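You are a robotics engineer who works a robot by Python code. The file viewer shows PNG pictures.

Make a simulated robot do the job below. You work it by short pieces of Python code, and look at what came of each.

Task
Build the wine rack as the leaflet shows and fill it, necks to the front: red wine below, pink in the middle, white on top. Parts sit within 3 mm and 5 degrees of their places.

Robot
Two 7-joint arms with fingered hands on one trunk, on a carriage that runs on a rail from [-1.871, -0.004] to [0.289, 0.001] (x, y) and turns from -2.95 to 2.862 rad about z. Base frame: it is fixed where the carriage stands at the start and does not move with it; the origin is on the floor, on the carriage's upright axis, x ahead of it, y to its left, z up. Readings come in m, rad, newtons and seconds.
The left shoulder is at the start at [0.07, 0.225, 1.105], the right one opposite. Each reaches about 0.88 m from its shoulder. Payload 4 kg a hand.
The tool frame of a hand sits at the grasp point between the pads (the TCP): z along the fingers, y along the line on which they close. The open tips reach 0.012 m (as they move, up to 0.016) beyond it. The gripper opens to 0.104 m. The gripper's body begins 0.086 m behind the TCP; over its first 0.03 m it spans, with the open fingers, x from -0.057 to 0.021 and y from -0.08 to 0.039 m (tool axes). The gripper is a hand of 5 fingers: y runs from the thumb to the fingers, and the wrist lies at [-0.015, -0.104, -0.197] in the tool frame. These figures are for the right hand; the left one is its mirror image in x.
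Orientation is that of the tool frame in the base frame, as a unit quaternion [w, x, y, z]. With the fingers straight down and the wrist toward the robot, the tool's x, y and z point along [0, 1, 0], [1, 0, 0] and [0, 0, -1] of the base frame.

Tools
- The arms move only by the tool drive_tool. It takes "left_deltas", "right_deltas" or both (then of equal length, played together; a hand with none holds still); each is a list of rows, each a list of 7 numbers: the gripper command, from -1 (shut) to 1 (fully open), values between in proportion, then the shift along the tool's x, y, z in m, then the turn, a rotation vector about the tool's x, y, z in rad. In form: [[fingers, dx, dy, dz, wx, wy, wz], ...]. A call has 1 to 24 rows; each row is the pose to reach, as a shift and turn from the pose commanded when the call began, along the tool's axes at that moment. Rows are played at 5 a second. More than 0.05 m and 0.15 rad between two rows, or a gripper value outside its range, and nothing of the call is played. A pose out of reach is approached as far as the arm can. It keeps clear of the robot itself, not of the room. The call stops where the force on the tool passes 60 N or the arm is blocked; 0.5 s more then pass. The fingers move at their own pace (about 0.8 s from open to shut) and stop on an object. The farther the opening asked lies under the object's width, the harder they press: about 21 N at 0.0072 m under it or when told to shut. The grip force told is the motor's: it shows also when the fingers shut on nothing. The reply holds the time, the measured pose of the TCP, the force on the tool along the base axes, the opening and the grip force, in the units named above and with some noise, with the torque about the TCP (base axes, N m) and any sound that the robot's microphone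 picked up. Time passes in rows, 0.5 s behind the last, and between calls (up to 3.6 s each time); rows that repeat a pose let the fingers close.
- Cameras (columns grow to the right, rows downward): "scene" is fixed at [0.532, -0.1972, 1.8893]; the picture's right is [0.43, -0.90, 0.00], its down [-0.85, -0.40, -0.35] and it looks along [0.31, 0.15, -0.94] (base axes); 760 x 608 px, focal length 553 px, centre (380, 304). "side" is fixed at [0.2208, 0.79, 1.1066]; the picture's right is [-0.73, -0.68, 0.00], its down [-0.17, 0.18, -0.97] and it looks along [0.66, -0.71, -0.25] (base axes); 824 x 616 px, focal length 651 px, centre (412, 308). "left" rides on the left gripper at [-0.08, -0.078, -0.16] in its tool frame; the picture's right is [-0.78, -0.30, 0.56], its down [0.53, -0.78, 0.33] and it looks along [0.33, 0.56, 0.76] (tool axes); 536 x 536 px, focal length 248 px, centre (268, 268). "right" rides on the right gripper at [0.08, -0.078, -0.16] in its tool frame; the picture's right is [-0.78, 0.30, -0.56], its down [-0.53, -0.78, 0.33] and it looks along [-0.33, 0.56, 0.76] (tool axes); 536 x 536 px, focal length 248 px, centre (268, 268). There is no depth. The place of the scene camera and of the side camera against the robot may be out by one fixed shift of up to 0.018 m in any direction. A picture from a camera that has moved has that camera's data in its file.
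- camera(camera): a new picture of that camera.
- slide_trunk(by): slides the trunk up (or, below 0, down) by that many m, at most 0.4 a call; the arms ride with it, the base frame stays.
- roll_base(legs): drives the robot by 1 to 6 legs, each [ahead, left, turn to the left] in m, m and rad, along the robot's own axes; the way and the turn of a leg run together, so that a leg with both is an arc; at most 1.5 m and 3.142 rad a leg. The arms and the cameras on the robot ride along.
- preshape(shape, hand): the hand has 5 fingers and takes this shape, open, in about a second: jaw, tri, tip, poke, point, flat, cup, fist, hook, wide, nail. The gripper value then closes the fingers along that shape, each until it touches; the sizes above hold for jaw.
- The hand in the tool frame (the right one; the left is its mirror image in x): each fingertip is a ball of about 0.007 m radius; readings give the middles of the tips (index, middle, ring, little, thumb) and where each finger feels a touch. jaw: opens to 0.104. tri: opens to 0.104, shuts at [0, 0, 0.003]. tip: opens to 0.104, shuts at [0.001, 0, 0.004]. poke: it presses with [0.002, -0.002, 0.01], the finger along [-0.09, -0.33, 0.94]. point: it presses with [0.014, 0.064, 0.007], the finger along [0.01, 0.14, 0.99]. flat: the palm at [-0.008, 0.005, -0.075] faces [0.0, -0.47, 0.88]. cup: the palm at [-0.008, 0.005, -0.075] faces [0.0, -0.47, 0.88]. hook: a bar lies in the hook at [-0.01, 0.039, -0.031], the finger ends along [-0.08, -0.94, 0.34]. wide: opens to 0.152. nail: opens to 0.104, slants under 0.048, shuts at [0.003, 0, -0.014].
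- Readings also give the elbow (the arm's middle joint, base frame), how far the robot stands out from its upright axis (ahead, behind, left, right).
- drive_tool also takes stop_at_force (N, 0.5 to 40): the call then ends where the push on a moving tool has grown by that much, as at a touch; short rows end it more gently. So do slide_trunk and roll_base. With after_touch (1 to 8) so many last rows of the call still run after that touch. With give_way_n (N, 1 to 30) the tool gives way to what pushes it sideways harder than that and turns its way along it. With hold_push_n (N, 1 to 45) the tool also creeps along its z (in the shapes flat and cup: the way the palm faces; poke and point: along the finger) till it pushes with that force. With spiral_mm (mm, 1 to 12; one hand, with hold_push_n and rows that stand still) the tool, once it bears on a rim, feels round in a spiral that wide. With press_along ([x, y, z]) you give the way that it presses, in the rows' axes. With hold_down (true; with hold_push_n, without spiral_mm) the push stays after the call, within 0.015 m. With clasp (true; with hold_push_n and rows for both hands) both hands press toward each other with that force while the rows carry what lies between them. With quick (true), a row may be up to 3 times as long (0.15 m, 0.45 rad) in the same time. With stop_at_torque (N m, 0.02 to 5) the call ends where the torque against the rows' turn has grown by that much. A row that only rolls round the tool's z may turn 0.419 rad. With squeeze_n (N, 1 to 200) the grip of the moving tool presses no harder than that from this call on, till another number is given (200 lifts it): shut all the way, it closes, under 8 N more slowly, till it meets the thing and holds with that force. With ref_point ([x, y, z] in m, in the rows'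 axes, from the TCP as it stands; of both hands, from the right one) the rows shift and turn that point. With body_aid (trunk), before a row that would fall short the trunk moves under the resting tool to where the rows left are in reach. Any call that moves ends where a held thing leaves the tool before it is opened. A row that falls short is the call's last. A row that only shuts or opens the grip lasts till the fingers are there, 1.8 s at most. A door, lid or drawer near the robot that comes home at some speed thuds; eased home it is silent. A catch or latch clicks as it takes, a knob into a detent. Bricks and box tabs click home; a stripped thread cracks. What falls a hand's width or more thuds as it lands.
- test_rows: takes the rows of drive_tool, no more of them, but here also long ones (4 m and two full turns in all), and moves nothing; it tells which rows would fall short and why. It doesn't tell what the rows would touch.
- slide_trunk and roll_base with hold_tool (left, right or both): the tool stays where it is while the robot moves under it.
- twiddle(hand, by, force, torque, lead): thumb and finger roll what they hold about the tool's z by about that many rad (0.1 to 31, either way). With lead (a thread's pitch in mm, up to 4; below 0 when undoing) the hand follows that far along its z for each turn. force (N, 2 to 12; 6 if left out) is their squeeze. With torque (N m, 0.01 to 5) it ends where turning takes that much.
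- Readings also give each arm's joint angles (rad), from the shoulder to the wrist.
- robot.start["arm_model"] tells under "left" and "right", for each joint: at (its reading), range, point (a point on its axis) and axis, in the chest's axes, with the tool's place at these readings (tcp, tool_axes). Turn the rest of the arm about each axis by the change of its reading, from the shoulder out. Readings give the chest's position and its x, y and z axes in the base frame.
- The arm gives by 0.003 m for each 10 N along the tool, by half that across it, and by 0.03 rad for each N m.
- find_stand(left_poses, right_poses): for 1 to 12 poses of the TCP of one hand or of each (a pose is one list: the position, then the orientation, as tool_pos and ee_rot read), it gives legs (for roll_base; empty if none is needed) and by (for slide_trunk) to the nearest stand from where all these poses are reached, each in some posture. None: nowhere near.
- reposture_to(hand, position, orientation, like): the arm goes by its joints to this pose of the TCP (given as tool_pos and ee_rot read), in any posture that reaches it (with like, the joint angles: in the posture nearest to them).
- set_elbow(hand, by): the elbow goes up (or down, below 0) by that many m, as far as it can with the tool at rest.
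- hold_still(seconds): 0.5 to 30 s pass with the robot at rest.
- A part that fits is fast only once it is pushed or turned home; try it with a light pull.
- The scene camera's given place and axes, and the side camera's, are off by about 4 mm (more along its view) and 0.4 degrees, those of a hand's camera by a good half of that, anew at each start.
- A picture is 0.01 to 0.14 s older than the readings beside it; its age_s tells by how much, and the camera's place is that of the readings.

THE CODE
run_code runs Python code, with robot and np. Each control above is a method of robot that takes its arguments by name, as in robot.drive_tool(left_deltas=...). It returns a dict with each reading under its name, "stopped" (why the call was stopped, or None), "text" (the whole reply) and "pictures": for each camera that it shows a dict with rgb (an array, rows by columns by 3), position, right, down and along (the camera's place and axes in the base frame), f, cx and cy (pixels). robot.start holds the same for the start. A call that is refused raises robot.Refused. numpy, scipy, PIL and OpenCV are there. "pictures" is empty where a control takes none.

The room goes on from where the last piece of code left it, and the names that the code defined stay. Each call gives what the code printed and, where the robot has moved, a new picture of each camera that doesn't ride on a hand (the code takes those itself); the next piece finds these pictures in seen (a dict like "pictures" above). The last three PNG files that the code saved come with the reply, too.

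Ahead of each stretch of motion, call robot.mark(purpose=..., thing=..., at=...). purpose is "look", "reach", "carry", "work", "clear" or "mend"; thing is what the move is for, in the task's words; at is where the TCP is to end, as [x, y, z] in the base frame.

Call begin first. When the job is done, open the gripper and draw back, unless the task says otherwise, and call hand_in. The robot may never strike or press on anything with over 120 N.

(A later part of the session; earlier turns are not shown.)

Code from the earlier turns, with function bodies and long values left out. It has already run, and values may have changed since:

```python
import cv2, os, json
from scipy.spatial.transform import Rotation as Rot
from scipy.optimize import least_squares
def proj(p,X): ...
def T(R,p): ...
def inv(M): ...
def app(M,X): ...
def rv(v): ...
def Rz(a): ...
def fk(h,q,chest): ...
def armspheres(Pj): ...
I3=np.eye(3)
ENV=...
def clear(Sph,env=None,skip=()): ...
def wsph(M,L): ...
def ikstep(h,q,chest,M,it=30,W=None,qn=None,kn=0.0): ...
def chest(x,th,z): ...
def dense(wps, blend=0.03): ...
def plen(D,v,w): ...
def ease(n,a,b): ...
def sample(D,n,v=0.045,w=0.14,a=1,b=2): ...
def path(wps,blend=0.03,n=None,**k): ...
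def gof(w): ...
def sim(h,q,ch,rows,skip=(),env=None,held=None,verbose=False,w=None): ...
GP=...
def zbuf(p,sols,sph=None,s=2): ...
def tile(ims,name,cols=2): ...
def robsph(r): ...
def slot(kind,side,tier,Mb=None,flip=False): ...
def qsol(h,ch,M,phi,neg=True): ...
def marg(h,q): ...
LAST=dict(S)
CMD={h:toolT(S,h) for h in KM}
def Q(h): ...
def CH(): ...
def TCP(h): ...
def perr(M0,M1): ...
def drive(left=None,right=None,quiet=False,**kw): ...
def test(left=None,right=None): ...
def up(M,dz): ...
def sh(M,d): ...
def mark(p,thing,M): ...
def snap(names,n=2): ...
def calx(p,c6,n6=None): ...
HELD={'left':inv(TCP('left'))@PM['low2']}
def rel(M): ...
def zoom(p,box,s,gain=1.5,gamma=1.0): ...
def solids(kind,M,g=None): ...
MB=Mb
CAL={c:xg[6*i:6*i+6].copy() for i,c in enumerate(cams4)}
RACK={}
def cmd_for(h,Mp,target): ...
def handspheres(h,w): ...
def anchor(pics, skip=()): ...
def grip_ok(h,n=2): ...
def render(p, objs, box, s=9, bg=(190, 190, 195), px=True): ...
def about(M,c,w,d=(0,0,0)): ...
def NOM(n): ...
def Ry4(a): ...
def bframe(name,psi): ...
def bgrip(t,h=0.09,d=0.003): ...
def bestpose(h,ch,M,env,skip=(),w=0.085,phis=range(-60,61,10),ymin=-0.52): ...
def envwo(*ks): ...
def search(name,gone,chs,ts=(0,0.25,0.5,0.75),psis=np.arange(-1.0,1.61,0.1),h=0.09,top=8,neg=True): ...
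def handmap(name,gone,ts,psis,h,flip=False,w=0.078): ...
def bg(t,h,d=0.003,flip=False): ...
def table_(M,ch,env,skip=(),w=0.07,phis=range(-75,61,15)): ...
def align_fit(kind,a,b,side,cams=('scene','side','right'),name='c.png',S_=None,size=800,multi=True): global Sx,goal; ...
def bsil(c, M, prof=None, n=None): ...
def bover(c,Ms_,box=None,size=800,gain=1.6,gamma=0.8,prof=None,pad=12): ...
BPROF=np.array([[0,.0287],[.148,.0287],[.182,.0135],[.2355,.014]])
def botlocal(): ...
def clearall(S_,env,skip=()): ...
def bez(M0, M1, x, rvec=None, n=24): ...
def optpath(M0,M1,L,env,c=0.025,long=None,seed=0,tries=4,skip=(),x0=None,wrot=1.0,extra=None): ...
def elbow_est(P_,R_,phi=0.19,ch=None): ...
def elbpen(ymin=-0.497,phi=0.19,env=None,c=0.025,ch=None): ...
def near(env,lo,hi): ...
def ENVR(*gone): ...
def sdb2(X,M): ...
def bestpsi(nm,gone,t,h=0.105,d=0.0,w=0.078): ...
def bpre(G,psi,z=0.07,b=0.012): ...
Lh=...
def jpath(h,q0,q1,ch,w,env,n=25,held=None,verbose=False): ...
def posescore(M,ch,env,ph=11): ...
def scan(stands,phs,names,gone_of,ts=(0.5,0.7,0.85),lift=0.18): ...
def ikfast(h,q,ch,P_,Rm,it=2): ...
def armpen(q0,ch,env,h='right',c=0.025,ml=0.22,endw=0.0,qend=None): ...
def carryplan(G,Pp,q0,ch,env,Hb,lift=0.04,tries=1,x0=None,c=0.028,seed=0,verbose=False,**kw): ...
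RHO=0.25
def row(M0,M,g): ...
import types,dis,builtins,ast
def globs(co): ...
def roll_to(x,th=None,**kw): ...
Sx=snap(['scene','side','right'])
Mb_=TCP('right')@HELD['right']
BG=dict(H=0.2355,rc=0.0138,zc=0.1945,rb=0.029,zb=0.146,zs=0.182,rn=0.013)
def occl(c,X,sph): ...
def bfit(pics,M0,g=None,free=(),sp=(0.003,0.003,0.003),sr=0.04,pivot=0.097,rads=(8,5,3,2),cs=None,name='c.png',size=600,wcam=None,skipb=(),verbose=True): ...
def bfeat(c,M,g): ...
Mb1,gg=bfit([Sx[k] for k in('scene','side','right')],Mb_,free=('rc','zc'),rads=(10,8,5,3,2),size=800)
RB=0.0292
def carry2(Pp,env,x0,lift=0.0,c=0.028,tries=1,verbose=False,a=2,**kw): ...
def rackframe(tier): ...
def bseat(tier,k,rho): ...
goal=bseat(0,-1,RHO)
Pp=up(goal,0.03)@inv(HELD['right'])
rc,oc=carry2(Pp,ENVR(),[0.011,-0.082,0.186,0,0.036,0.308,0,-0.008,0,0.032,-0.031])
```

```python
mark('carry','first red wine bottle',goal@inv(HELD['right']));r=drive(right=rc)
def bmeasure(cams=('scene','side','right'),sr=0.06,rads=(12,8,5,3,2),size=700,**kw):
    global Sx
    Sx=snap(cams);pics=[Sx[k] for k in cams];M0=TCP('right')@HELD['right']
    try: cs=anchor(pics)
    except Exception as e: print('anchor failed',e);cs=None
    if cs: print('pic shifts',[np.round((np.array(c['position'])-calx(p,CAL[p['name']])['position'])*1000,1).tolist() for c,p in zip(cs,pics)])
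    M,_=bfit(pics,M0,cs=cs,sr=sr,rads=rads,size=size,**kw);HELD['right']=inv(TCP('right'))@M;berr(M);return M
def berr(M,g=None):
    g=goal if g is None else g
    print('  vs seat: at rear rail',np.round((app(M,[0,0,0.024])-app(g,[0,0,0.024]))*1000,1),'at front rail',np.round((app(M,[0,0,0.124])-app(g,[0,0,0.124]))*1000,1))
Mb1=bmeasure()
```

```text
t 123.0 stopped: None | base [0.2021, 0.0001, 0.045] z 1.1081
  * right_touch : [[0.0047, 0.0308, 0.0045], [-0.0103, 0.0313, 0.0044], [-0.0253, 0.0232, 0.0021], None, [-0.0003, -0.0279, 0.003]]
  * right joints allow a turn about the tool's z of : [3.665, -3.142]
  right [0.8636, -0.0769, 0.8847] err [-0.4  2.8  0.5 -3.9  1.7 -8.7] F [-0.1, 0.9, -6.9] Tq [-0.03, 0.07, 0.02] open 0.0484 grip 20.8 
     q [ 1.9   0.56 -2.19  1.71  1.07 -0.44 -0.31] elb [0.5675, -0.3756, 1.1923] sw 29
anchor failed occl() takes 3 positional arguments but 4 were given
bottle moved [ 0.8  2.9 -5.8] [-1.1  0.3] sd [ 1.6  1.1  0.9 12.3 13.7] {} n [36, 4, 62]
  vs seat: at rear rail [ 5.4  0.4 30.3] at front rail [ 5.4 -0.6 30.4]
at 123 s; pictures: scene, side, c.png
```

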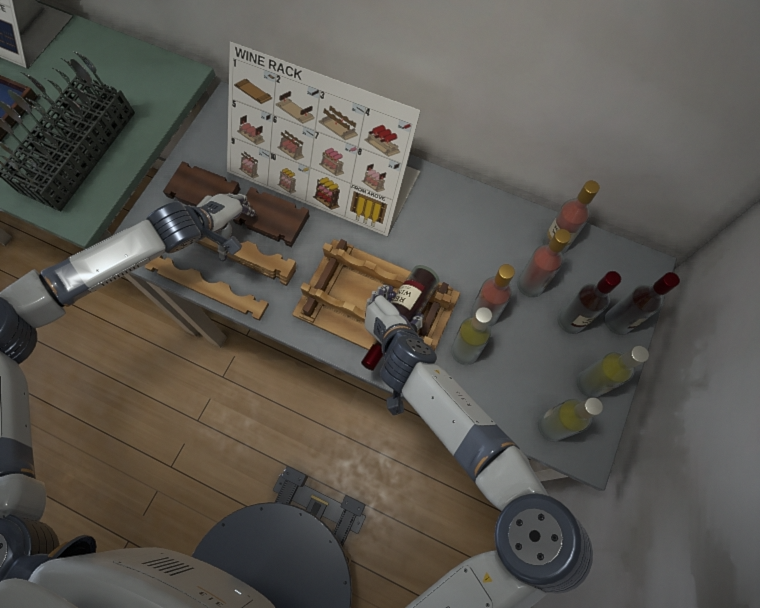

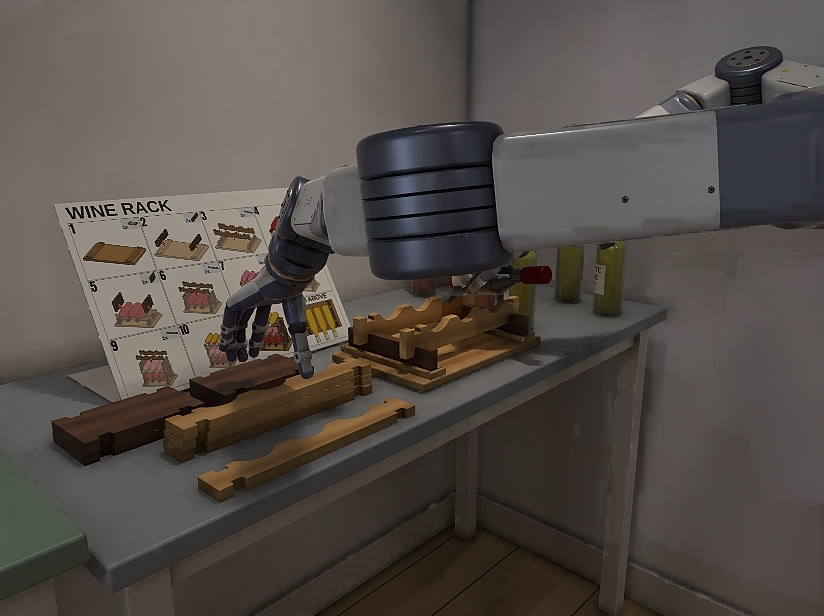

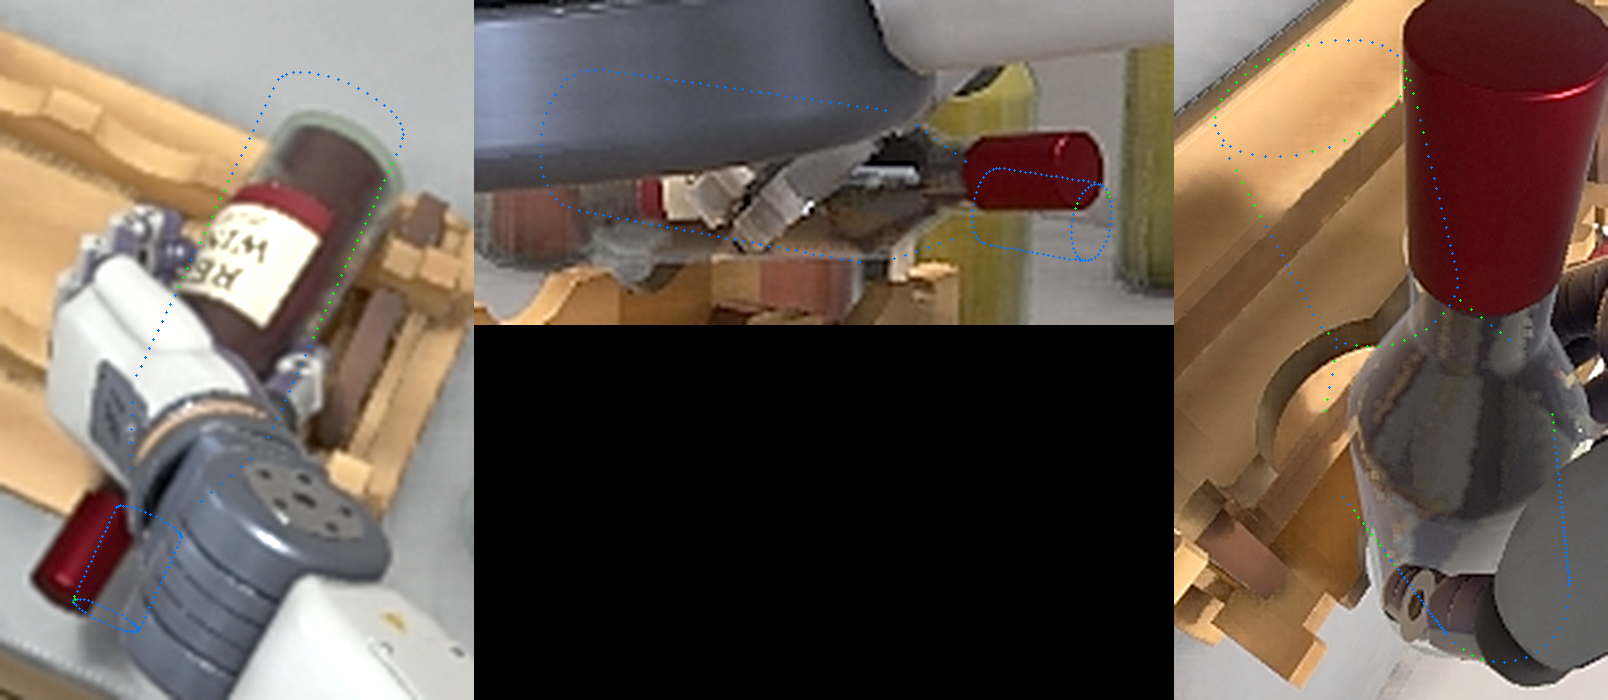

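```python
import linecache
defs={}
for fn in sorted([k for k in linecache.cache if k.startswith('code')],key=lambda s:int(s[4:])):
    src=''.join(linecache.getlines(fn))
    try: tr=ast.parse(src)
    except Exception: continue
    for nd in tr.body:
        if isinstance(nd,ast.FunctionDef): defs.setdefault(nd.name,[]).append((int(fn[4:]),ast.get_source_segment(src,nd)))
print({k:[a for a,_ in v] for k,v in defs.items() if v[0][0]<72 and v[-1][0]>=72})
occl_b=occl
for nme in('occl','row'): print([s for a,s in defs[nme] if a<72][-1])
exec([s for a,s in defs['occl'] if a<72][-1])
exec(defs['bfit'][-1][1].replace('occl(','occl_b('))
def bwide(pics,M0,cs,piv=0.097,**kw):
    # coarse search on the cap's colour first
    def capmask(p,kind):
        h=cv2.cvtColor(p['rgb'],cv2.COLOR_RGB2HSV).astype(int)
        if kind=='R': return ((h[...,0]>168)|(h[...,0]<4))&(h[...,1]>150)&(h[...,2]>25)
        if kind=='P': return (h[...,0]>17)&(h[...,0]<28)&(h[...,1]>110)&(h[...,2]>50)
        return (h[...,1]<45)&(h[...,2]>120)
    ms=[cv2.GaussianBlur(capmask(p,kw.get('kind','R')).astype(np.float32),(0,0),1) for p in pics];best=[];a=np.arange(16)*np.pi/8
    Pc=np.array([[BG['rc']*np.cos(t),BG['rc']*np.sin(t),z] for t in a for z in(BG['zc'],BG['H'])])
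    for ax in np.radians(np.arange(-14,15,1.)):
        for ay in np.radians(np.arange(-20,21,1.)):
          for dz in(-0.003,0,0.003):
            M=M0@T(I3,[0,0,piv+dz])@T(rv(np.array([ax,ay,0])),[0,0,0])@T(I3,[0,0,-piv]);sc=0
            for c,m in zip(cs,ms):
                X=app(M,Pc)
                if ((X-c['position'])@np.array(c['along'])).min()<0.015: continue
                uv=proj(c,X);lo=np.clip(uv.min(0).astype(int),0,m.shape[::-1]);hi=np.clip(uv.max(0).astype(int)+2,0,m.shape[::-1])
                if (hi-lo).min()<2: continue
                k=np.zeros((hi[1]-lo[1],hi[0]-lo[0]),np.uint8);cv2.fillConvexPoly(k,cv2.convexHull((uv-lo).astype(np.int32)),1);sc+=(m[lo[1]:hi[1],lo[0]:hi[0]][k>0].mean() if k.any() else 0)*(2 if c['name']=='right' else 1)
            best.append((sc-0.5*(ax*ax+ay*ay),ax,ay,dz,M))
    b=max(best,key=lambda v:v[0]);print('coarse',round(b[0],2),np.round(np.degrees(b[1:3])),b[3]);return b[4]
HELD['right']=inv(TCP('right'))@(up(goal,0.03));pics=[Sx[k] for k in('scene','side','right')];cs=anchor(pics)
print([np.round((np.array(c['position'])-calx(p,CAL[p['name']])['position'])*1000,1).tolist() for c,p in zip(cs,pics)])
M0=TCP('right')@inv(Pp)@up(goal,0.03);M1=bwide(pics,M0,cs);Mb1,_=bfit(pics,M1,cs=cs,rads=(8,5,3,2),size=700);berr(Mb1);print(rel(inv(M0)@Mb1))
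```

```text
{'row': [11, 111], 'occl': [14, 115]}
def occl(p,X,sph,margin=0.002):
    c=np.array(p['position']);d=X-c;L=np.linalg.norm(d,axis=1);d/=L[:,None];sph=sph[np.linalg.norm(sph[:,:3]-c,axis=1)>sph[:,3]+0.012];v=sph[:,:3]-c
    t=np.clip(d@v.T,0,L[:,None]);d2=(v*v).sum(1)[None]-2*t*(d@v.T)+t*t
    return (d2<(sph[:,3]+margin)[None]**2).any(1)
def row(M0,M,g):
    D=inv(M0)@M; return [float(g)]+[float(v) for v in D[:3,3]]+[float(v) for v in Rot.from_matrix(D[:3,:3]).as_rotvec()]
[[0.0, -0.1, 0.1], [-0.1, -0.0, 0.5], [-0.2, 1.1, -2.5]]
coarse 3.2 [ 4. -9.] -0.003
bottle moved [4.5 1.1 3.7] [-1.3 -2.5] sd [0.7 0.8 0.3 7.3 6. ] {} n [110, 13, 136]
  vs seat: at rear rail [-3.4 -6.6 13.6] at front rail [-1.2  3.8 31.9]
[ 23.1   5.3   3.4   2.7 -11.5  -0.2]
at 123 s; pictures: c.png
```

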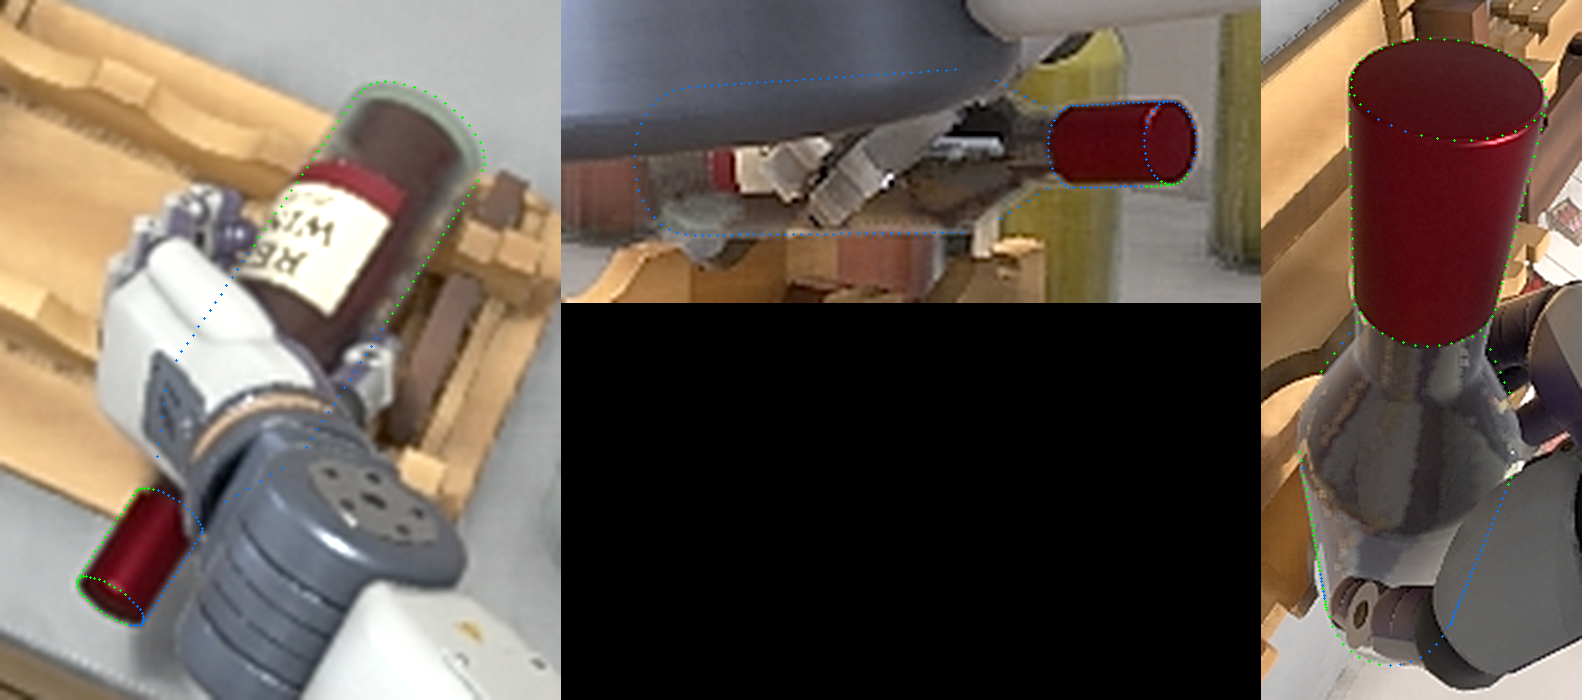

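```python
def rolled(g,M):
    # seat g with its roll about the axis nearest to that of M
    D=inv(g)@M;a=np.arctan2(D[1,0]-D[0,1],D[0,0]+D[1,1]);return g@T(Rz(a)[:3,:3],[0,0,0])
def bplan(Mb,z_align=0.014,over=0.004,dro=0.0):
    g=rolled(goal,Mb)@T(Rz(dro)[:3,:3],[0,0,0]);C0=CMD['right'];Ma=cmd_for('right',Mb,up(g,z_align));Mc=cmd_for('right',Mb,up(g,-over))
    ang=np.linalg.norm(perr(C0,Ma)[3:])*1e-3;na=max(2,int(np.ceil(ang/0.07)),int(np.ceil(np.linalg.norm(Ma[:3,3]-C0[:3,3])/0.008)))
    rows=path([(C0,-1),(Ma,-1)],n=na,a=0,b=0)+path([(Ma,-1),(Mc,-1)],n=int(np.ceil((z_align+over)/0.0045)),a=0,b=0)
    Hs=wsph(cmd_for('right',Mb,g),handspheres('right',0.064));print('hand at seat',clear(Hs),'rows',len(rows));return rows,g
HELD['right']=inv(TCP('right'))@Mb1
rows,g_=bplan(Mb1);o=sim('right',Q('right'),CH(),rows,w=0.057)
mark('carry','first red wine bottle',g_@inv(HELD['right']))
r=drive(right=rows,stop_at_force=8)
def bmeasure(cams=('scene','side','right'),wide=False,kind='R',rads=(8,5,3,2),size=700,M0=None,**kw):
    global Sx
    Sx=snap(cams);pics=[Sx[k] for k in cams];M0=TCP('right')@HELD['right'] if M0 is None else M0;cs=anchor(pics)
    print('pic shifts',[np.round((np.array(c['position'])-calx(p,CAL[p['name']])['position'])*1000,1).tolist() for c,p in zip(cs,pics)])
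    M1=bwide(pics,M0,cs,kind=kind) if wide else M0
    M,_=bfit(pics,M1,cs=cs,rads=rads,size=size,**kw);print('  change',rel(inv(M0@T(I3,[0,0,.095]))@M@T(I3,[0,0,.095])));HELD['right']=inv(TCP('right'))@M;berr(M);return M
Mb1=bmeasure(wide=True)
```

```text
hand at seat (-0.0014505518108489648, 'r0F', 2) rows 9
right n 9 err 0.0000 lim 0.39 | hand -0.004 r0F s2 r8 | arm 0.111 wallR s4 r3 | q [ 1.67  0.68 -2.04  1.76  0.55 -0.43 -0.19] elb [ 0.56 -0.41  1.12]
t 125.6 stopped: stopped in row 9 (right hand): the force on the tool changed by as much as was asked; the commanded pose now lies on the row's line, as far along as the tool got | base [0.2021, 0.0001, 0.045] z 1.1075
  * right_touch : [[0.0052, 0.0299, 0.0043], [-0.0103, 0.0313, 0.0052], [-0.0251, 0.024, 0.0018], None, [0.0003, -0.0281, 0.0026]]
  * right joints allow a turn about the tool's z of : [2.967, -3.491]
  * stopped in row 9 (right hand) : the force on the tool changed by as much as was asked; the commanded pose now lies on the row's line, as far along as the tool got
  right [0.8657, -0.0791, 0.8588] err [0. 0. 0. 0. 0. 0.] F [0.5, -1.2, -2.8] Tq [0.11, 0.13, -0.03] open 0.0485 grip 20.8 
     q [ 1.67  0.68 -2.04  1.76  0.57 -0.43 -0.19] elb [0.5595, -0.4107, 1.1274] sw 19
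pic shifts [[0.0, -0.1, 0.0], [-0.1, -0.0, 0.5], [-0.5, 0.6, -1.9]]
coarse 3.14 [2. 0.] -0.003
bottle moved [0.4 0.4 3.8] [-1.9 -0.6] sd [0.6 0.8 0.3 7.1 5. ] {} n [112, 99, 132]
  change [ 0.4  0.3  0.8  0.1 -0.6 -0. ]
  vs seat: at rear rail [-0.1 -1.   1.1] at front rail [-0.1 -1.   2. ]
at 126 s; pictures: scene, side, c.png
```

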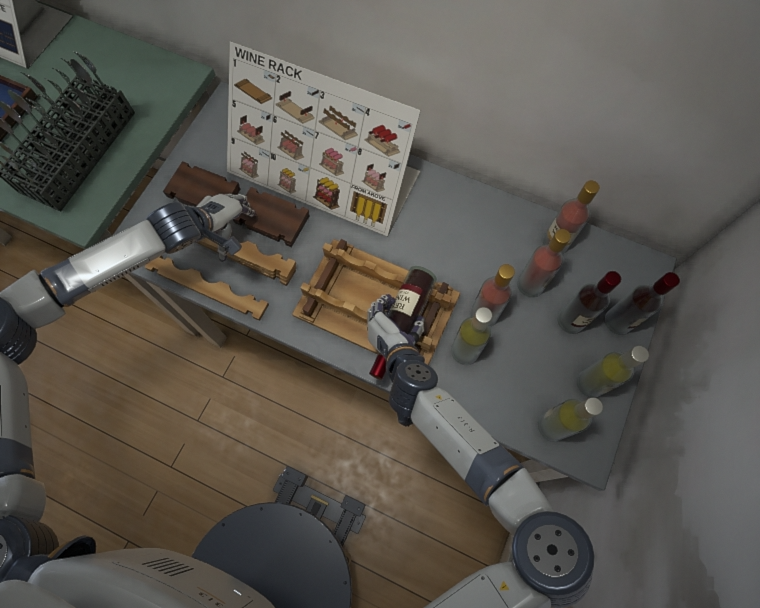

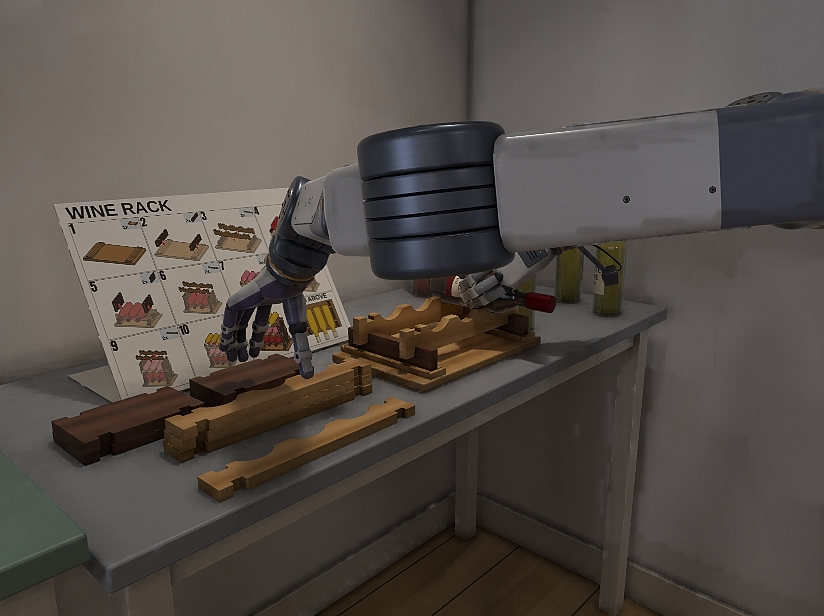

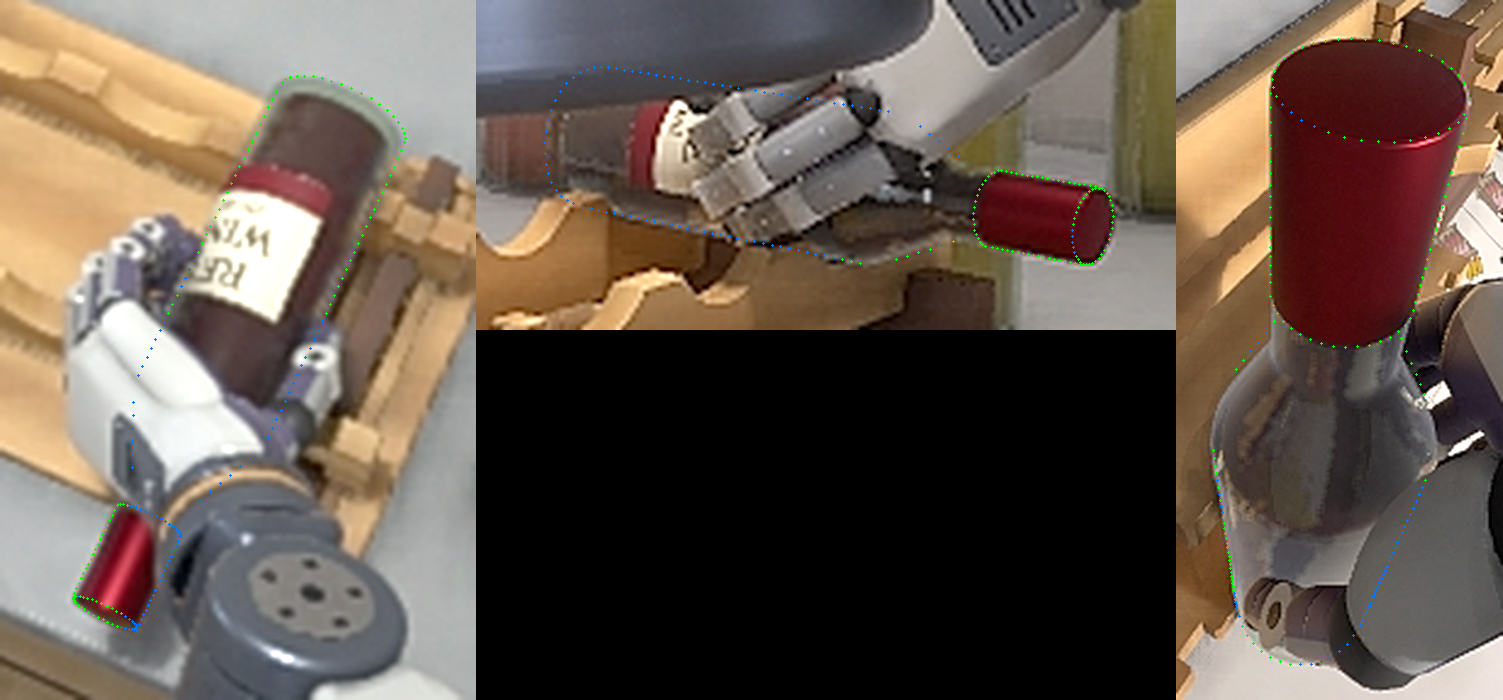

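```python
g_=rolled(goal,Mb1);print('rho now',np.round(np.arcsin(-g_[1,0]),2))
for dro in(-0.3,-0.2,-0.1,0,0.1,0.2,0.3):
    g=g_@T(Rz(dro)[:3,:3],[0,0,0]);M=g@inv(HELD['right'])
    for w in(0.05,0.066):
        Hs=wsph(M,handspheres('right',w));d=clearall(Hs,ENVR());print('dro %.1f rho %.2f w %.3f fingers %.1f thumb %.1f rest %.1f'%(dro,np.arcsin(-g[1,0]),w,d[:40].min()*1000,d[40:50].min()*1000,d[50:].min()*1000),end=' | ')
    print()
```

```text
rho now 0.24
dro -0.3 rho -0.06 w 0.050 fingers 9.5 thumb 13.5 rest 56.2 | dro -0.3 rho -0.06 w 0.066 fingers 9.7 thumb 13.3 rest 56.2 | 
dro -0.2 rho 0.04 w 0.050 fingers 6.8 thumb 16.7 rest 55.1 | dro -0.2 rho 0.04 w 0.066 fingers 6.5 thumb 17.0 rest 55.1 | 
dro -0.1 rho 0.14 w 0.050 fingers 3.6 thumb 19.9 rest 53.8 | dro -0.1 rho 0.14 w 0.066 fingers 2.8 thumb 20.8 rest 53.8 | 
dro 0.0 rho 0.24 w 0.050 fingers 0.5 thumb 23.2 rest 52.2 | dro 0.0 rho 0.24 w 0.066 fingers -0.8 thumb 24.7 rest 52.2 | 
dro 0.1 rho 0.34 w 0.050 fingers -2.3 thumb 25.7 rest 50.3 | dro 0.1 rho 0.34 w 0.066 fingers -4.0 thumb 28.1 rest 50.3 | 
dro 0.2 rho 0.44 w 0.050 fingers -4.5 thumb 28.3 rest 48.3 | dro 0.2 rho 0.44 w 0.066 fingers -6.4 thumb 31.3 rest 48.3 | 
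dro 0.3 rho 0.54 w 0.050 fingers -7.6 thumb 30.8 rest 46.0 | dro 0.3 rho 0.54 w 0.066 fingers -10.0 thumb 34.5 rest 46.0 |
at 126 s; pictures: none, as the robot has not moved
```

```python
g=g_@T(Rz(-0.2)[:3,:3],[0,0,0]);C0=CMD['right']
Ma=cmd_for('right',Mb1,up(g,0.002));Mc=cmd_for('right',Mb1,up(g,-0.004))
rows=path([(C0,-1),(Ma,-1)],n=2,a=0,b=0)+path([(Ma,-1),(Mc,-1)],n=2,a=0,b=0)
mark('carry','first red wine bottle',g@inv(HELD['right']));r=drive(right=rows,stop_at_force=9)
Mb1=bmeasure()
```

```text
t 126.7 stopped: None | base [0.2021, 0.0001, 0.045] z 1.1084
  * right_touch : [[0.0048, 0.0297, 0.0029], [-0.0104, 0.0298, 0.0035], [-0.0255, 0.0261, 0.0009], None, [-0.0013, -0.0285, 0.0035]]
  * right joints allow a turn about the tool's z of : [1.92, -0.524]
  right [0.8634, -0.0783, 0.8556] err [ -2.3   0.4   3.  -10.8  -9.2  -8.4] F [-1.0, -0.3, 1.9] Tq [-0.01, 0.07, -0.19] open 0.0484 grip 21.4 
     q [ 1.48  0.78 -1.84  1.76  0.39 -0.33 -0.09] elb [0.5429, -0.4369, 1.0816] sw 10
pic shifts [[-0.0, -0.1, 0.1], [-0.1, -0.0, 0.4], [-0.3, -0.0, -1.4]]
bottle moved [-1.9  0.6 -1.1] [-0.4 -0.7] sd [0.6 0.6 0.3 5.4 4.7] {} n [134, 104, 122]
  change [-1.9  0.6 -1.1 -0.4 -0.7 -0. ]
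  vs seat: at rear rail [-1.2 -0.3  0.7] at front rail [-1.2 -0.1  1.1]
at 127 s; pictures: scene, side, c.png
```

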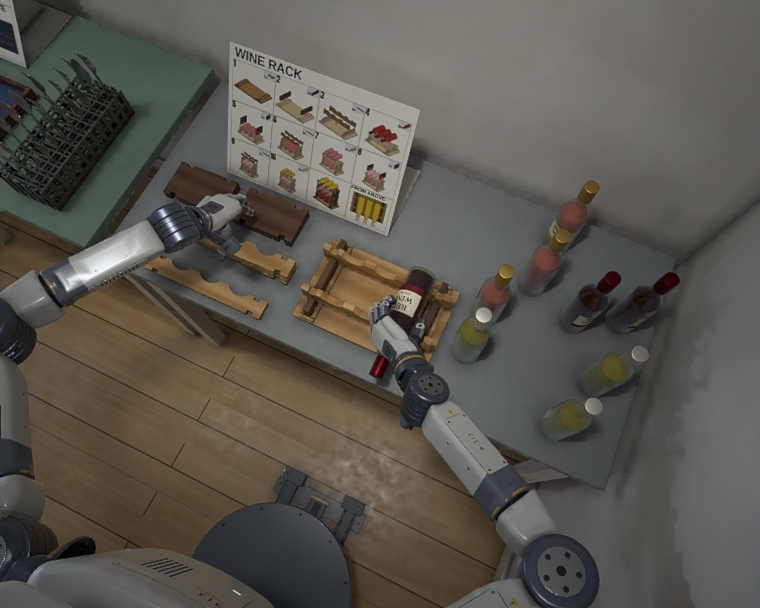

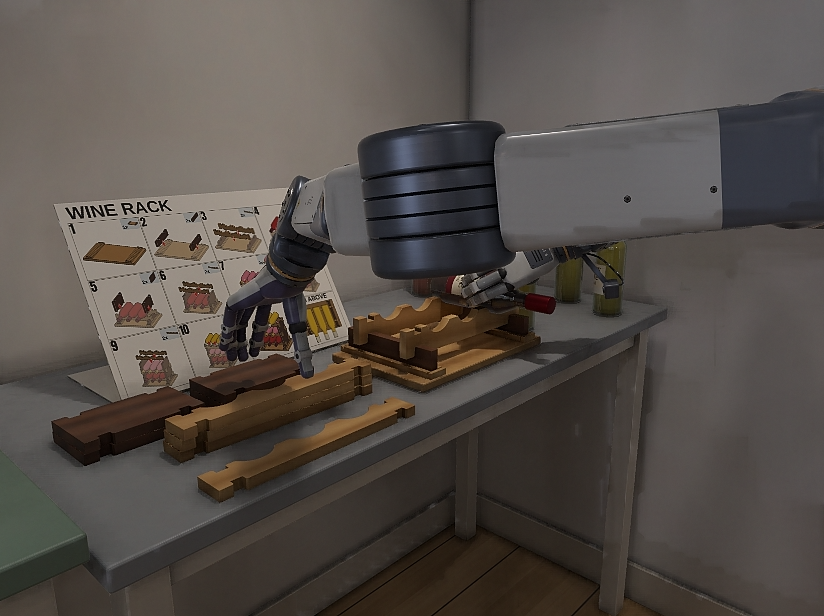

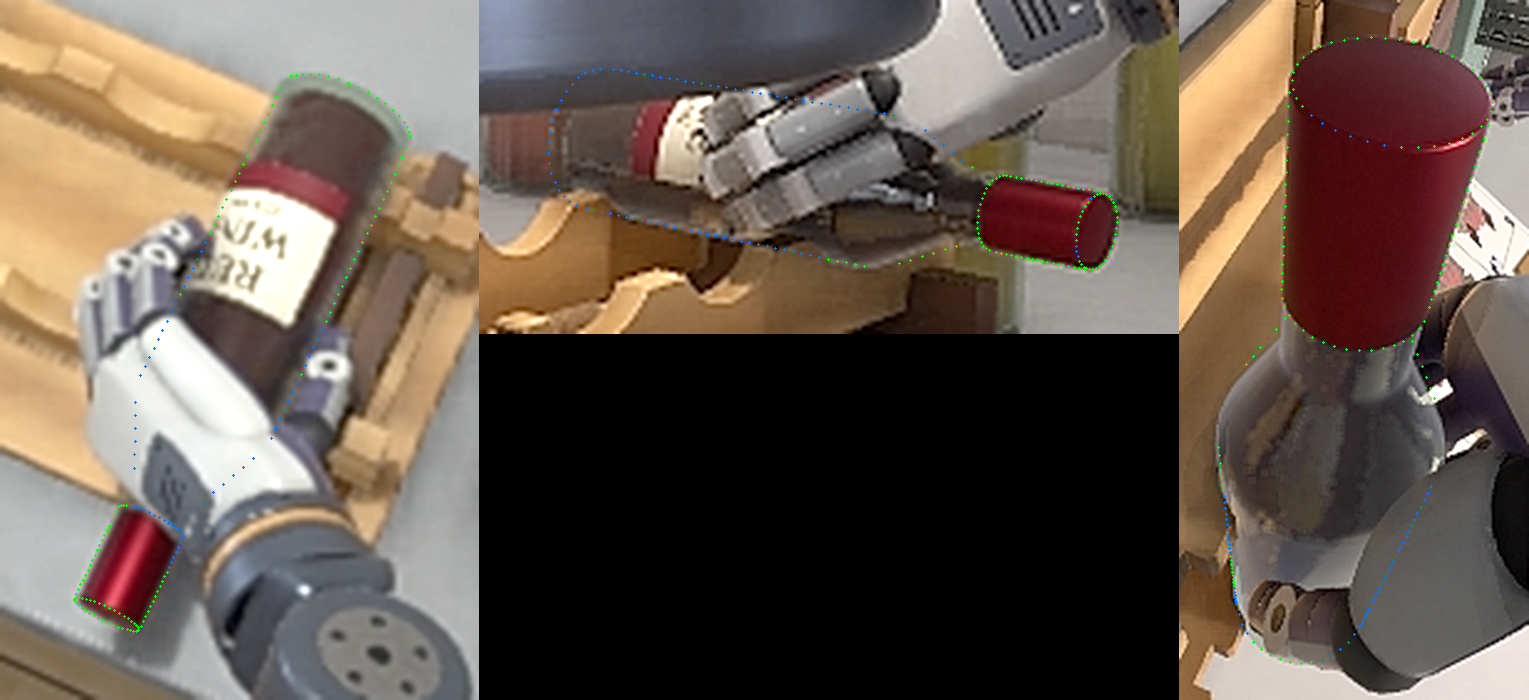

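```python
RB=0.030;ENV['R1']=('bottle',Mb1,None);PLACED={'R1':Mb1}
def seatclear(Hb,tier,k,rhos=(0,0.1,0.2,0.3,0.4),env=None,w=0.062):
    env=env or ENVR();s=''
    for rho in rhos:
        M=bseat(tier,k,rho)@inv(Hb);Hs=wsph(M,handspheres('right',w));d=clearall(Hs,env);s+=' | rho %.1f f %4.1f th %4.1f r %4.1f'%(rho,d[:40].min()*1000,d[40:50].min()*1000,d[50:].min()*1000)
    return s
for t,h,d in((0.5,0.088,0.004),(0.65,0.088,0.004),(0.8,0.088,0.002),(0.65,0.088,0.0),(0.85,0.088,0.0)):
    S_=wsph(bgrip(t,h,d),handspheres('right',0.05));dd=sdb2(S_[:,:3],np.eye(4))-S_[:,3]
    print(t,h,d,'self idx %.1f th %.1f palm %.1f'%(dd[6:10].min()*1000,dd[44:50].min()*1000,dd[50:].min()*1000),seatclear(inv(bgrip(t,h,d)),0,0))
def pickscan(nm,gone,st,ts,h=0.088,d=0.004,ph=11,psis=None,w=0.076,lift=0.18):
    ch=chest(*st);env=near(envwo('rimL','rimR','base',nm,*gone),(0.7,-0.7),(1.3,0.2))
    for t in ts:
        out=[]
        for psi in (np.arange(-0.8,1.7,0.04) if psis is None else psis):
            G=bframe(nm,psi)@bgrip(t,h,d);c=clear(np.vstack([wsph(up(G,z),handspheres('right',w)) for z in(0,0.03,0.07,0.11)]),env)
            if c[0]<0.004: continue
            qs=[qsol('right',ch,M,ph) for M in(G,up(G,lift))]
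            if any(q is None for q in qs): continue
            ca=min(clear(armspheres(fk('right',q,ch)[1]),env)[:2] for q in qs);m=min(min(marg('right',q),q[3]-0.35) for q in qs)
            out.append((min(c[0]/0.015,ca[0]/0.022,m/0.22),psi,c[0],c[1],c[2]%69,ca[0],ca[1],m,np.round(qs[0],2).tolist()))
        print(nm,st,t,'score %.2f psi %.2f hand %.3f %s s%d arm %.3f %s m %.2f %s'%max(out) if out else None)
for st in((0.202,0.045,1.107),(0.287,0.04,1.107)): pickscan('R2',('R1',),st,(0.45,0.55,0.65,0.75))
pickscan('R3',('R1','R2'),(0.287,0.04,1.107),(0.45,0.55,0.65,0.75));pickscan('R3',('R1','R2'),(0.287,0.2,1.107),(0.45,0.55,0.65,0.75))
```

```text
0.5 0.088 0.004 self idx 5.5 th 7.7 palm 23.5  | rho 0.0 f 16.3 th -4.5 r 49.5 | rho 0.1 f 13.9 th -2.3 r 56.4 | rho 0.2 f 11.5 th -0.7 r 60.4 | rho 0.3 f  9.1 th  0.1 r 57.0 | rho 0.4 f  6.3 th  1.5 r 53.0
0.65 0.088 0.004 self idx 4.3 th 6.1 palm 16.2  | rho 0.0 f 14.8 th -4.8 r 41.4 | rho 0.1 f 11.9 th -2.8 r 48.2 | rho 0.2 f  9.1 th -0.9 r 54.0 | rho 0.3 f  6.0 th  0.2 r 50.9 | rho 0.4 f  3.0 th  1.6 r 47.2
0.8 0.088 0.002 self idx 2.6 th 5.3 palm 9.9  | rho 0.0 f 14.1 th -4.6 r 29.9 | rho 0.1 f 10.9 th -2.5 r 35.9 | rho 0.2 f  7.7 th -0.3 r 42.2 | rho 0.3 f  4.1 th  1.3 r 46.7 | rho 0.4 f  1.0 th  3.0 r 43.5
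0.65 0.088 0.0 self idx 5.7 th 8.3 palm 20.1  | rho 0.0 f 17.5 th -3.7 r 45.2 | rho 0.1 f 14.8 th -1.1 r 52.0 | rho 0.2 f 11.8 th  0.7 r 57.9 | rho 0.3 f  9.0 th  2.1 r 54.6 | rho 0.4 f  5.6 th  4.1 r 50.8
0.85 0.088 0.0 self idx 2.7 th 5.7 palm 9.3  | rho 0.0 f 14.9 th -4.3 r 26.2 | rho 0.1 f 11.6 th -1.8 r 31.7 | rho 0.2 f  8.3 th  0.6 r 37.6 | rho 0.3 f  4.6 th  2.3 r 43.9 | rho 0.4 f  1.3 th  4.4 r 43.4
R2 (0.202, 0.045, 1.107) 0.45 None
R2 (0.202, 0.045, 1.107) 0.55 score 0.60 psi 0.16 hand 0.011 W2 s58 arm 0.036 W3 m 0.13 [1.35, 0.66, -1.73, 0.95, 0.31, -0.84, 2.87]
R2 (0.202, 0.045, 1.107) 0.65 score 1.12 psi 0.08 hand 0.017 W2 s58 arm 0.048 W3 m 0.26 [1.39, 0.6, -1.74, 0.88, 0.46, -0.94, 2.74]
R2 (0.202, 0.045, 1.107) 0.75 score 1.19 psi 0.08 hand 0.018 W2 s58 arm 0.049 W3 m 0.42 [1.41, 0.57, -1.75, 0.82, 0.59, -0.96, 2.58]
R2 (0.287, 0.04, 1.107) 0.45 None
R2 (0.287, 0.04, 1.107) 0.55 score 0.26 psi 0.28 hand 0.005 W2 s58 arm 0.006 W3 m 0.07 [1.33, 0.96, -1.73, 1.43, 0.17, -0.9, 2.93]
R2 (0.287, 0.04, 1.107) 0.65 score 0.61 psi 0.12 hand 0.014 W2 s58 arm 0.017 W3 m 0.13 [1.4, 0.87, -1.77, 1.39, 0.35, -1.11, 2.87]
R2 (0.287, 0.04, 1.107) 0.75 score 0.93 psi 0.08 hand 0.018 W2 s58 arm 0.020 W3 m 0.24 [1.44, 0.84, -1.78, 1.35, 0.48, -1.17, 2.76]
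R3 (0.287, 0.04, 1.107) 0.45 None
R3 (0.287, 0.04, 1.107) 0.55 score 0.09 psi -0.56 hand 0.011 P1 s64 arm 0.032 W1 m 0.02 [1.33, 0.37, -1.72, 0.41, 0.5, -1.26, 2.98]
R3 (0.287, 0.04, 1.107) 0.65 score 0.62 psi -0.36 hand 0.020 W2 s58 arm 0.015 W3 m 0.14 [1.37, 0.57, -1.73, 0.73, 0.53, -1.21, 2.87]
R3 (0.287, 0.04, 1.107) 0.75 score 1.09 psi -0.40 hand 0.023 W2 s58 arm 0.029 W3 m 0.24 [1.4, 0.5, -1.73, 0.59, 0.64, -1.23, 2.73]
R3 (0.287, 0.2, 1.107) 0.45 None
R3 (0.287, 0.2, 1.107) 0.55 score -0.93 psi -0.16 hand 0.012 W2 s62 arm -0.020 W3 m 0.01 [1.27, 1.01, -1.64, 1.15, 0.31, -1.12, 2.99]
R3 (0.287, 0.2, 1.107) 0.65 score 0.27 psi -0.40 hand 0.021 W2 s58 arm 0.006 W3 m 0.06 [1.35, 0.85, -1.69, 0.94, 0.5, -1.32, 2.94]
R3 (0.287, 0.2, 1.107) 0.75 score 0.78 psi -0.48 hand 0.024 P2 s64 arm 0.018 W3 m 0.17 [1.38, 0.77, -1.7, 0.8, 0.63, -1.36, 2.83]
at 127 s; pictures: none, as the robot has not moved
```

```python
def unload(h='right'):
    # commanded pose at which the hand no longer presses
    M=TCP(h).copy();return M
def release_path(pre,env,x0,w_rel=0.064,rise=0.05,side=0.0015,c=0.025,tries=1,g_end=0.078,long=np.array([0,0,-1.]),ch=None,**kw):
    R0=unload();g=gof(w_rel);R1=R0@T(I3,[0,side,0]);d=-R0[:3,2]*0.5+np.array([0,0,0.6]);d/=np.linalg.norm(d);R2=sh(R1,d*rise);ch=CH()
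    q2,_=ikstep('right',Q('right'),ch,R2)
    mid=optpath(R2,pre,Lh,env,c=c,long=long,tries=tries,x0=x0,extra=armpen(q2,ch,env,**kw))
    ra=[(R1,g)]*2;rb=path([(R1,g)]+[(M,g+(gof(g_end)-g)*min(1,i/6)) for i,M in enumerate(mid)],blend=0.025,a=2,b=2,w=0.148)
    o=sim('right',Q('right'),ch,ra+rb,env=env);print('hand clear per row',[int(clearall(a[1][:69],env).min()*1000) for a in o]);return ra,rb,o
TB,HB,DB=0.68,0.088,0.003;psi=0.08;G2=bframe('R2',psi)@bgrip(TB,HB,DB);pre=bpre(G2,psi,0.08)
ra,rb,o=release_path(pre,ENVR(),[0,0.03,0.2,-0.03,-0.08,0.2,0,0,0,0,0]);print(len(rb))
og=sim('right',o[-1][0],CH(),path([(pre,gof(0.078)),(G2,gof(0.074))],n=5),skip=('R2',))
```

```text
opt cost 1.526 minclear 0.011 [-0.022  0.127  0.123 -0.143 -0.065  0.237  0.027 -0.055 -0.019  0.074  0.003]
right n 27 err 0.0000 lim 0.52 | hand -0.000 R1 s8 r0 | arm 0.028 wallR s4 r15 | q [ 1.14  0.59 -0.89  1.03  0.13 -1.18  2.24] elb [ 0.55 -0.39  1.  ]
hand clear per row [0, 0, 2, 13, 33, 44, 57, 68, 64, 54, 43, 32, 25, 25, 29, 37, 45, 56, 67, 66, 44, 29, 20, 18, 19, 14, 12]
25
right n 5 err 0.0000 lim 0.66 | hand 0.014 W2 s58 r1 | arm 0.054 W3 s9 r1 | q [ 1.08  0.5  -0.93  0.82  0.05 -1.    2.34] elb [ 0.56 -0.36  0.98]
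at 127 s; pictures: none, as the robot has not moved
```

```python
def robust(rows,env,phs=(-30,-15,0,15,30),ch=None):
    P_=np.array([M[:3,3] for M,_ in rows]);R_=Rot.from_matrix([M[:3,:3] for M,_ in rows]);out=[]
    for ph in phs:
        e,w,d=elbow_est(P_,R_,np.radians(ph),ch);S_=np.vstack([np.c_[e,np.full(len(e),0.078)]]+[np.c_[e*(1-t)+w*t,np.full(len(e),0.056-0.012*t)] for t in(0.2,0.35,0.5,0.65,0.8)]);c=clear(S_,env);out.append('%d: %.3f %s r%d'%(ph,c[0],c[1],c[2]%len(e)))
    print('robust',out)
def fit24(rows,M0,g0,n=24):
    if len(rows)<=n: return rows
    for a,b in((2,2),(1,2),(1,1),(0,1)):
        D=dense([(M0,g0)]+rows,0);s=plen(D,0.049,0.149)[-1]
        if ease(n,a,b)[-1]>=s: return sample(D,n,0.049,0.149,a,b)
    return None
rb2=fit24(rb,*ra[-1]);print(len(rb2));robust(rb2,ENVR())
o=sim('right',Q('right'),CH(),rb2,env=ENVR(),skip=('R1',))
mark('clear','first red wine bottle',ra[-1][0]);r=drive(right=ra);HELD.pop('right',None)
assert LAST['right_opening']>0.06
mark('reach','second red wine bottle',G2);r=drive(right=rb2)
Sx=snap(['scene','side','right'])
M2,_=bfit([Sx['scene'],Sx['right']],bframe('R2',psi),sp=(0.003,0.003,0.0015),sr=0.003,skipb=('R2',),rads=(6,4,2))
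M1,_=bfit([Sx['scene'],Sx['side']],PLACED['R1'],skipb=('R1',),rads=(6,4,2),name='d.png');berr(M1)
```

```text
24
robust ['-30: 0.055 wallR r13', '-15: 0.030 wallR r13', '0: 0.022 wallR r13', '15: 0.031 wallR r13', '30: 0.057 wallR r13']
right n 24 err 0.0000 lim 0.52 | hand 0.012 R2 s10 r23 | arm 0.028 wallR s4 r12 | q [ 1.14  0.59 -0.89  1.03  0.13 -1.18  2.24] elb [ 0.55 -0.39  1.  ]
t 128.0 stopped: None | base [0.2021, 0.0001, 0.045] z 1.1083
  * right joints allow a turn about the tool's z of : [2.094, -0.524]
  right [0.8638, -0.0771, 0.855] err [ 0.4 -0.3 -0.5 -8.9 -4.6 -0.3] F [-0.2, 0.4, -0.1] Tq [-0.01, -0.01, 0.0] open 0.0655 grip 0.1 
     q [ 1.48  0.77 -1.84  1.77  0.38 -0.35 -0.09] elb [0.5402, -0.4331, 1.079] sw 10
t 133.3 stopped: None | base [0.2021, 0.0001, 0.045] z 1.1093
  * right joints allow a turn about the tool's z of : [1.047, -2.618]
  right [1.0311, -0.3965, 0.9278] err [-0.3  0.1  1.6 -5.6 -3.6 -2.9] F [-0.2, 0.0, 0.2] Tq [0.01, 0.04, -0.04] open 0.0791 grip 0.1 
     q [ 1.13  0.59 -0.89  1.04  0.12 -1.19  2.24] elb [0.551, -0.3897, 0.9971] sw -31
bottle moved [ 1.3 -2.2 -1. ] [ 0. -0.] sd [0.6 0.6 0.6 2.9 2.9] {} n [107, 120]
bottle moved [-0.   0.7 -0.2] [0.3 0.3] sd [ 1.8  0.8  0.6  8.1 15.3] {} n [192, 105]
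  vs seat: at rear rail [-1.  -1.3  1.2] at front rail [-1.  -0.7  1. ]
at 133 s; pictures: scene, side, c.png, d.png
```

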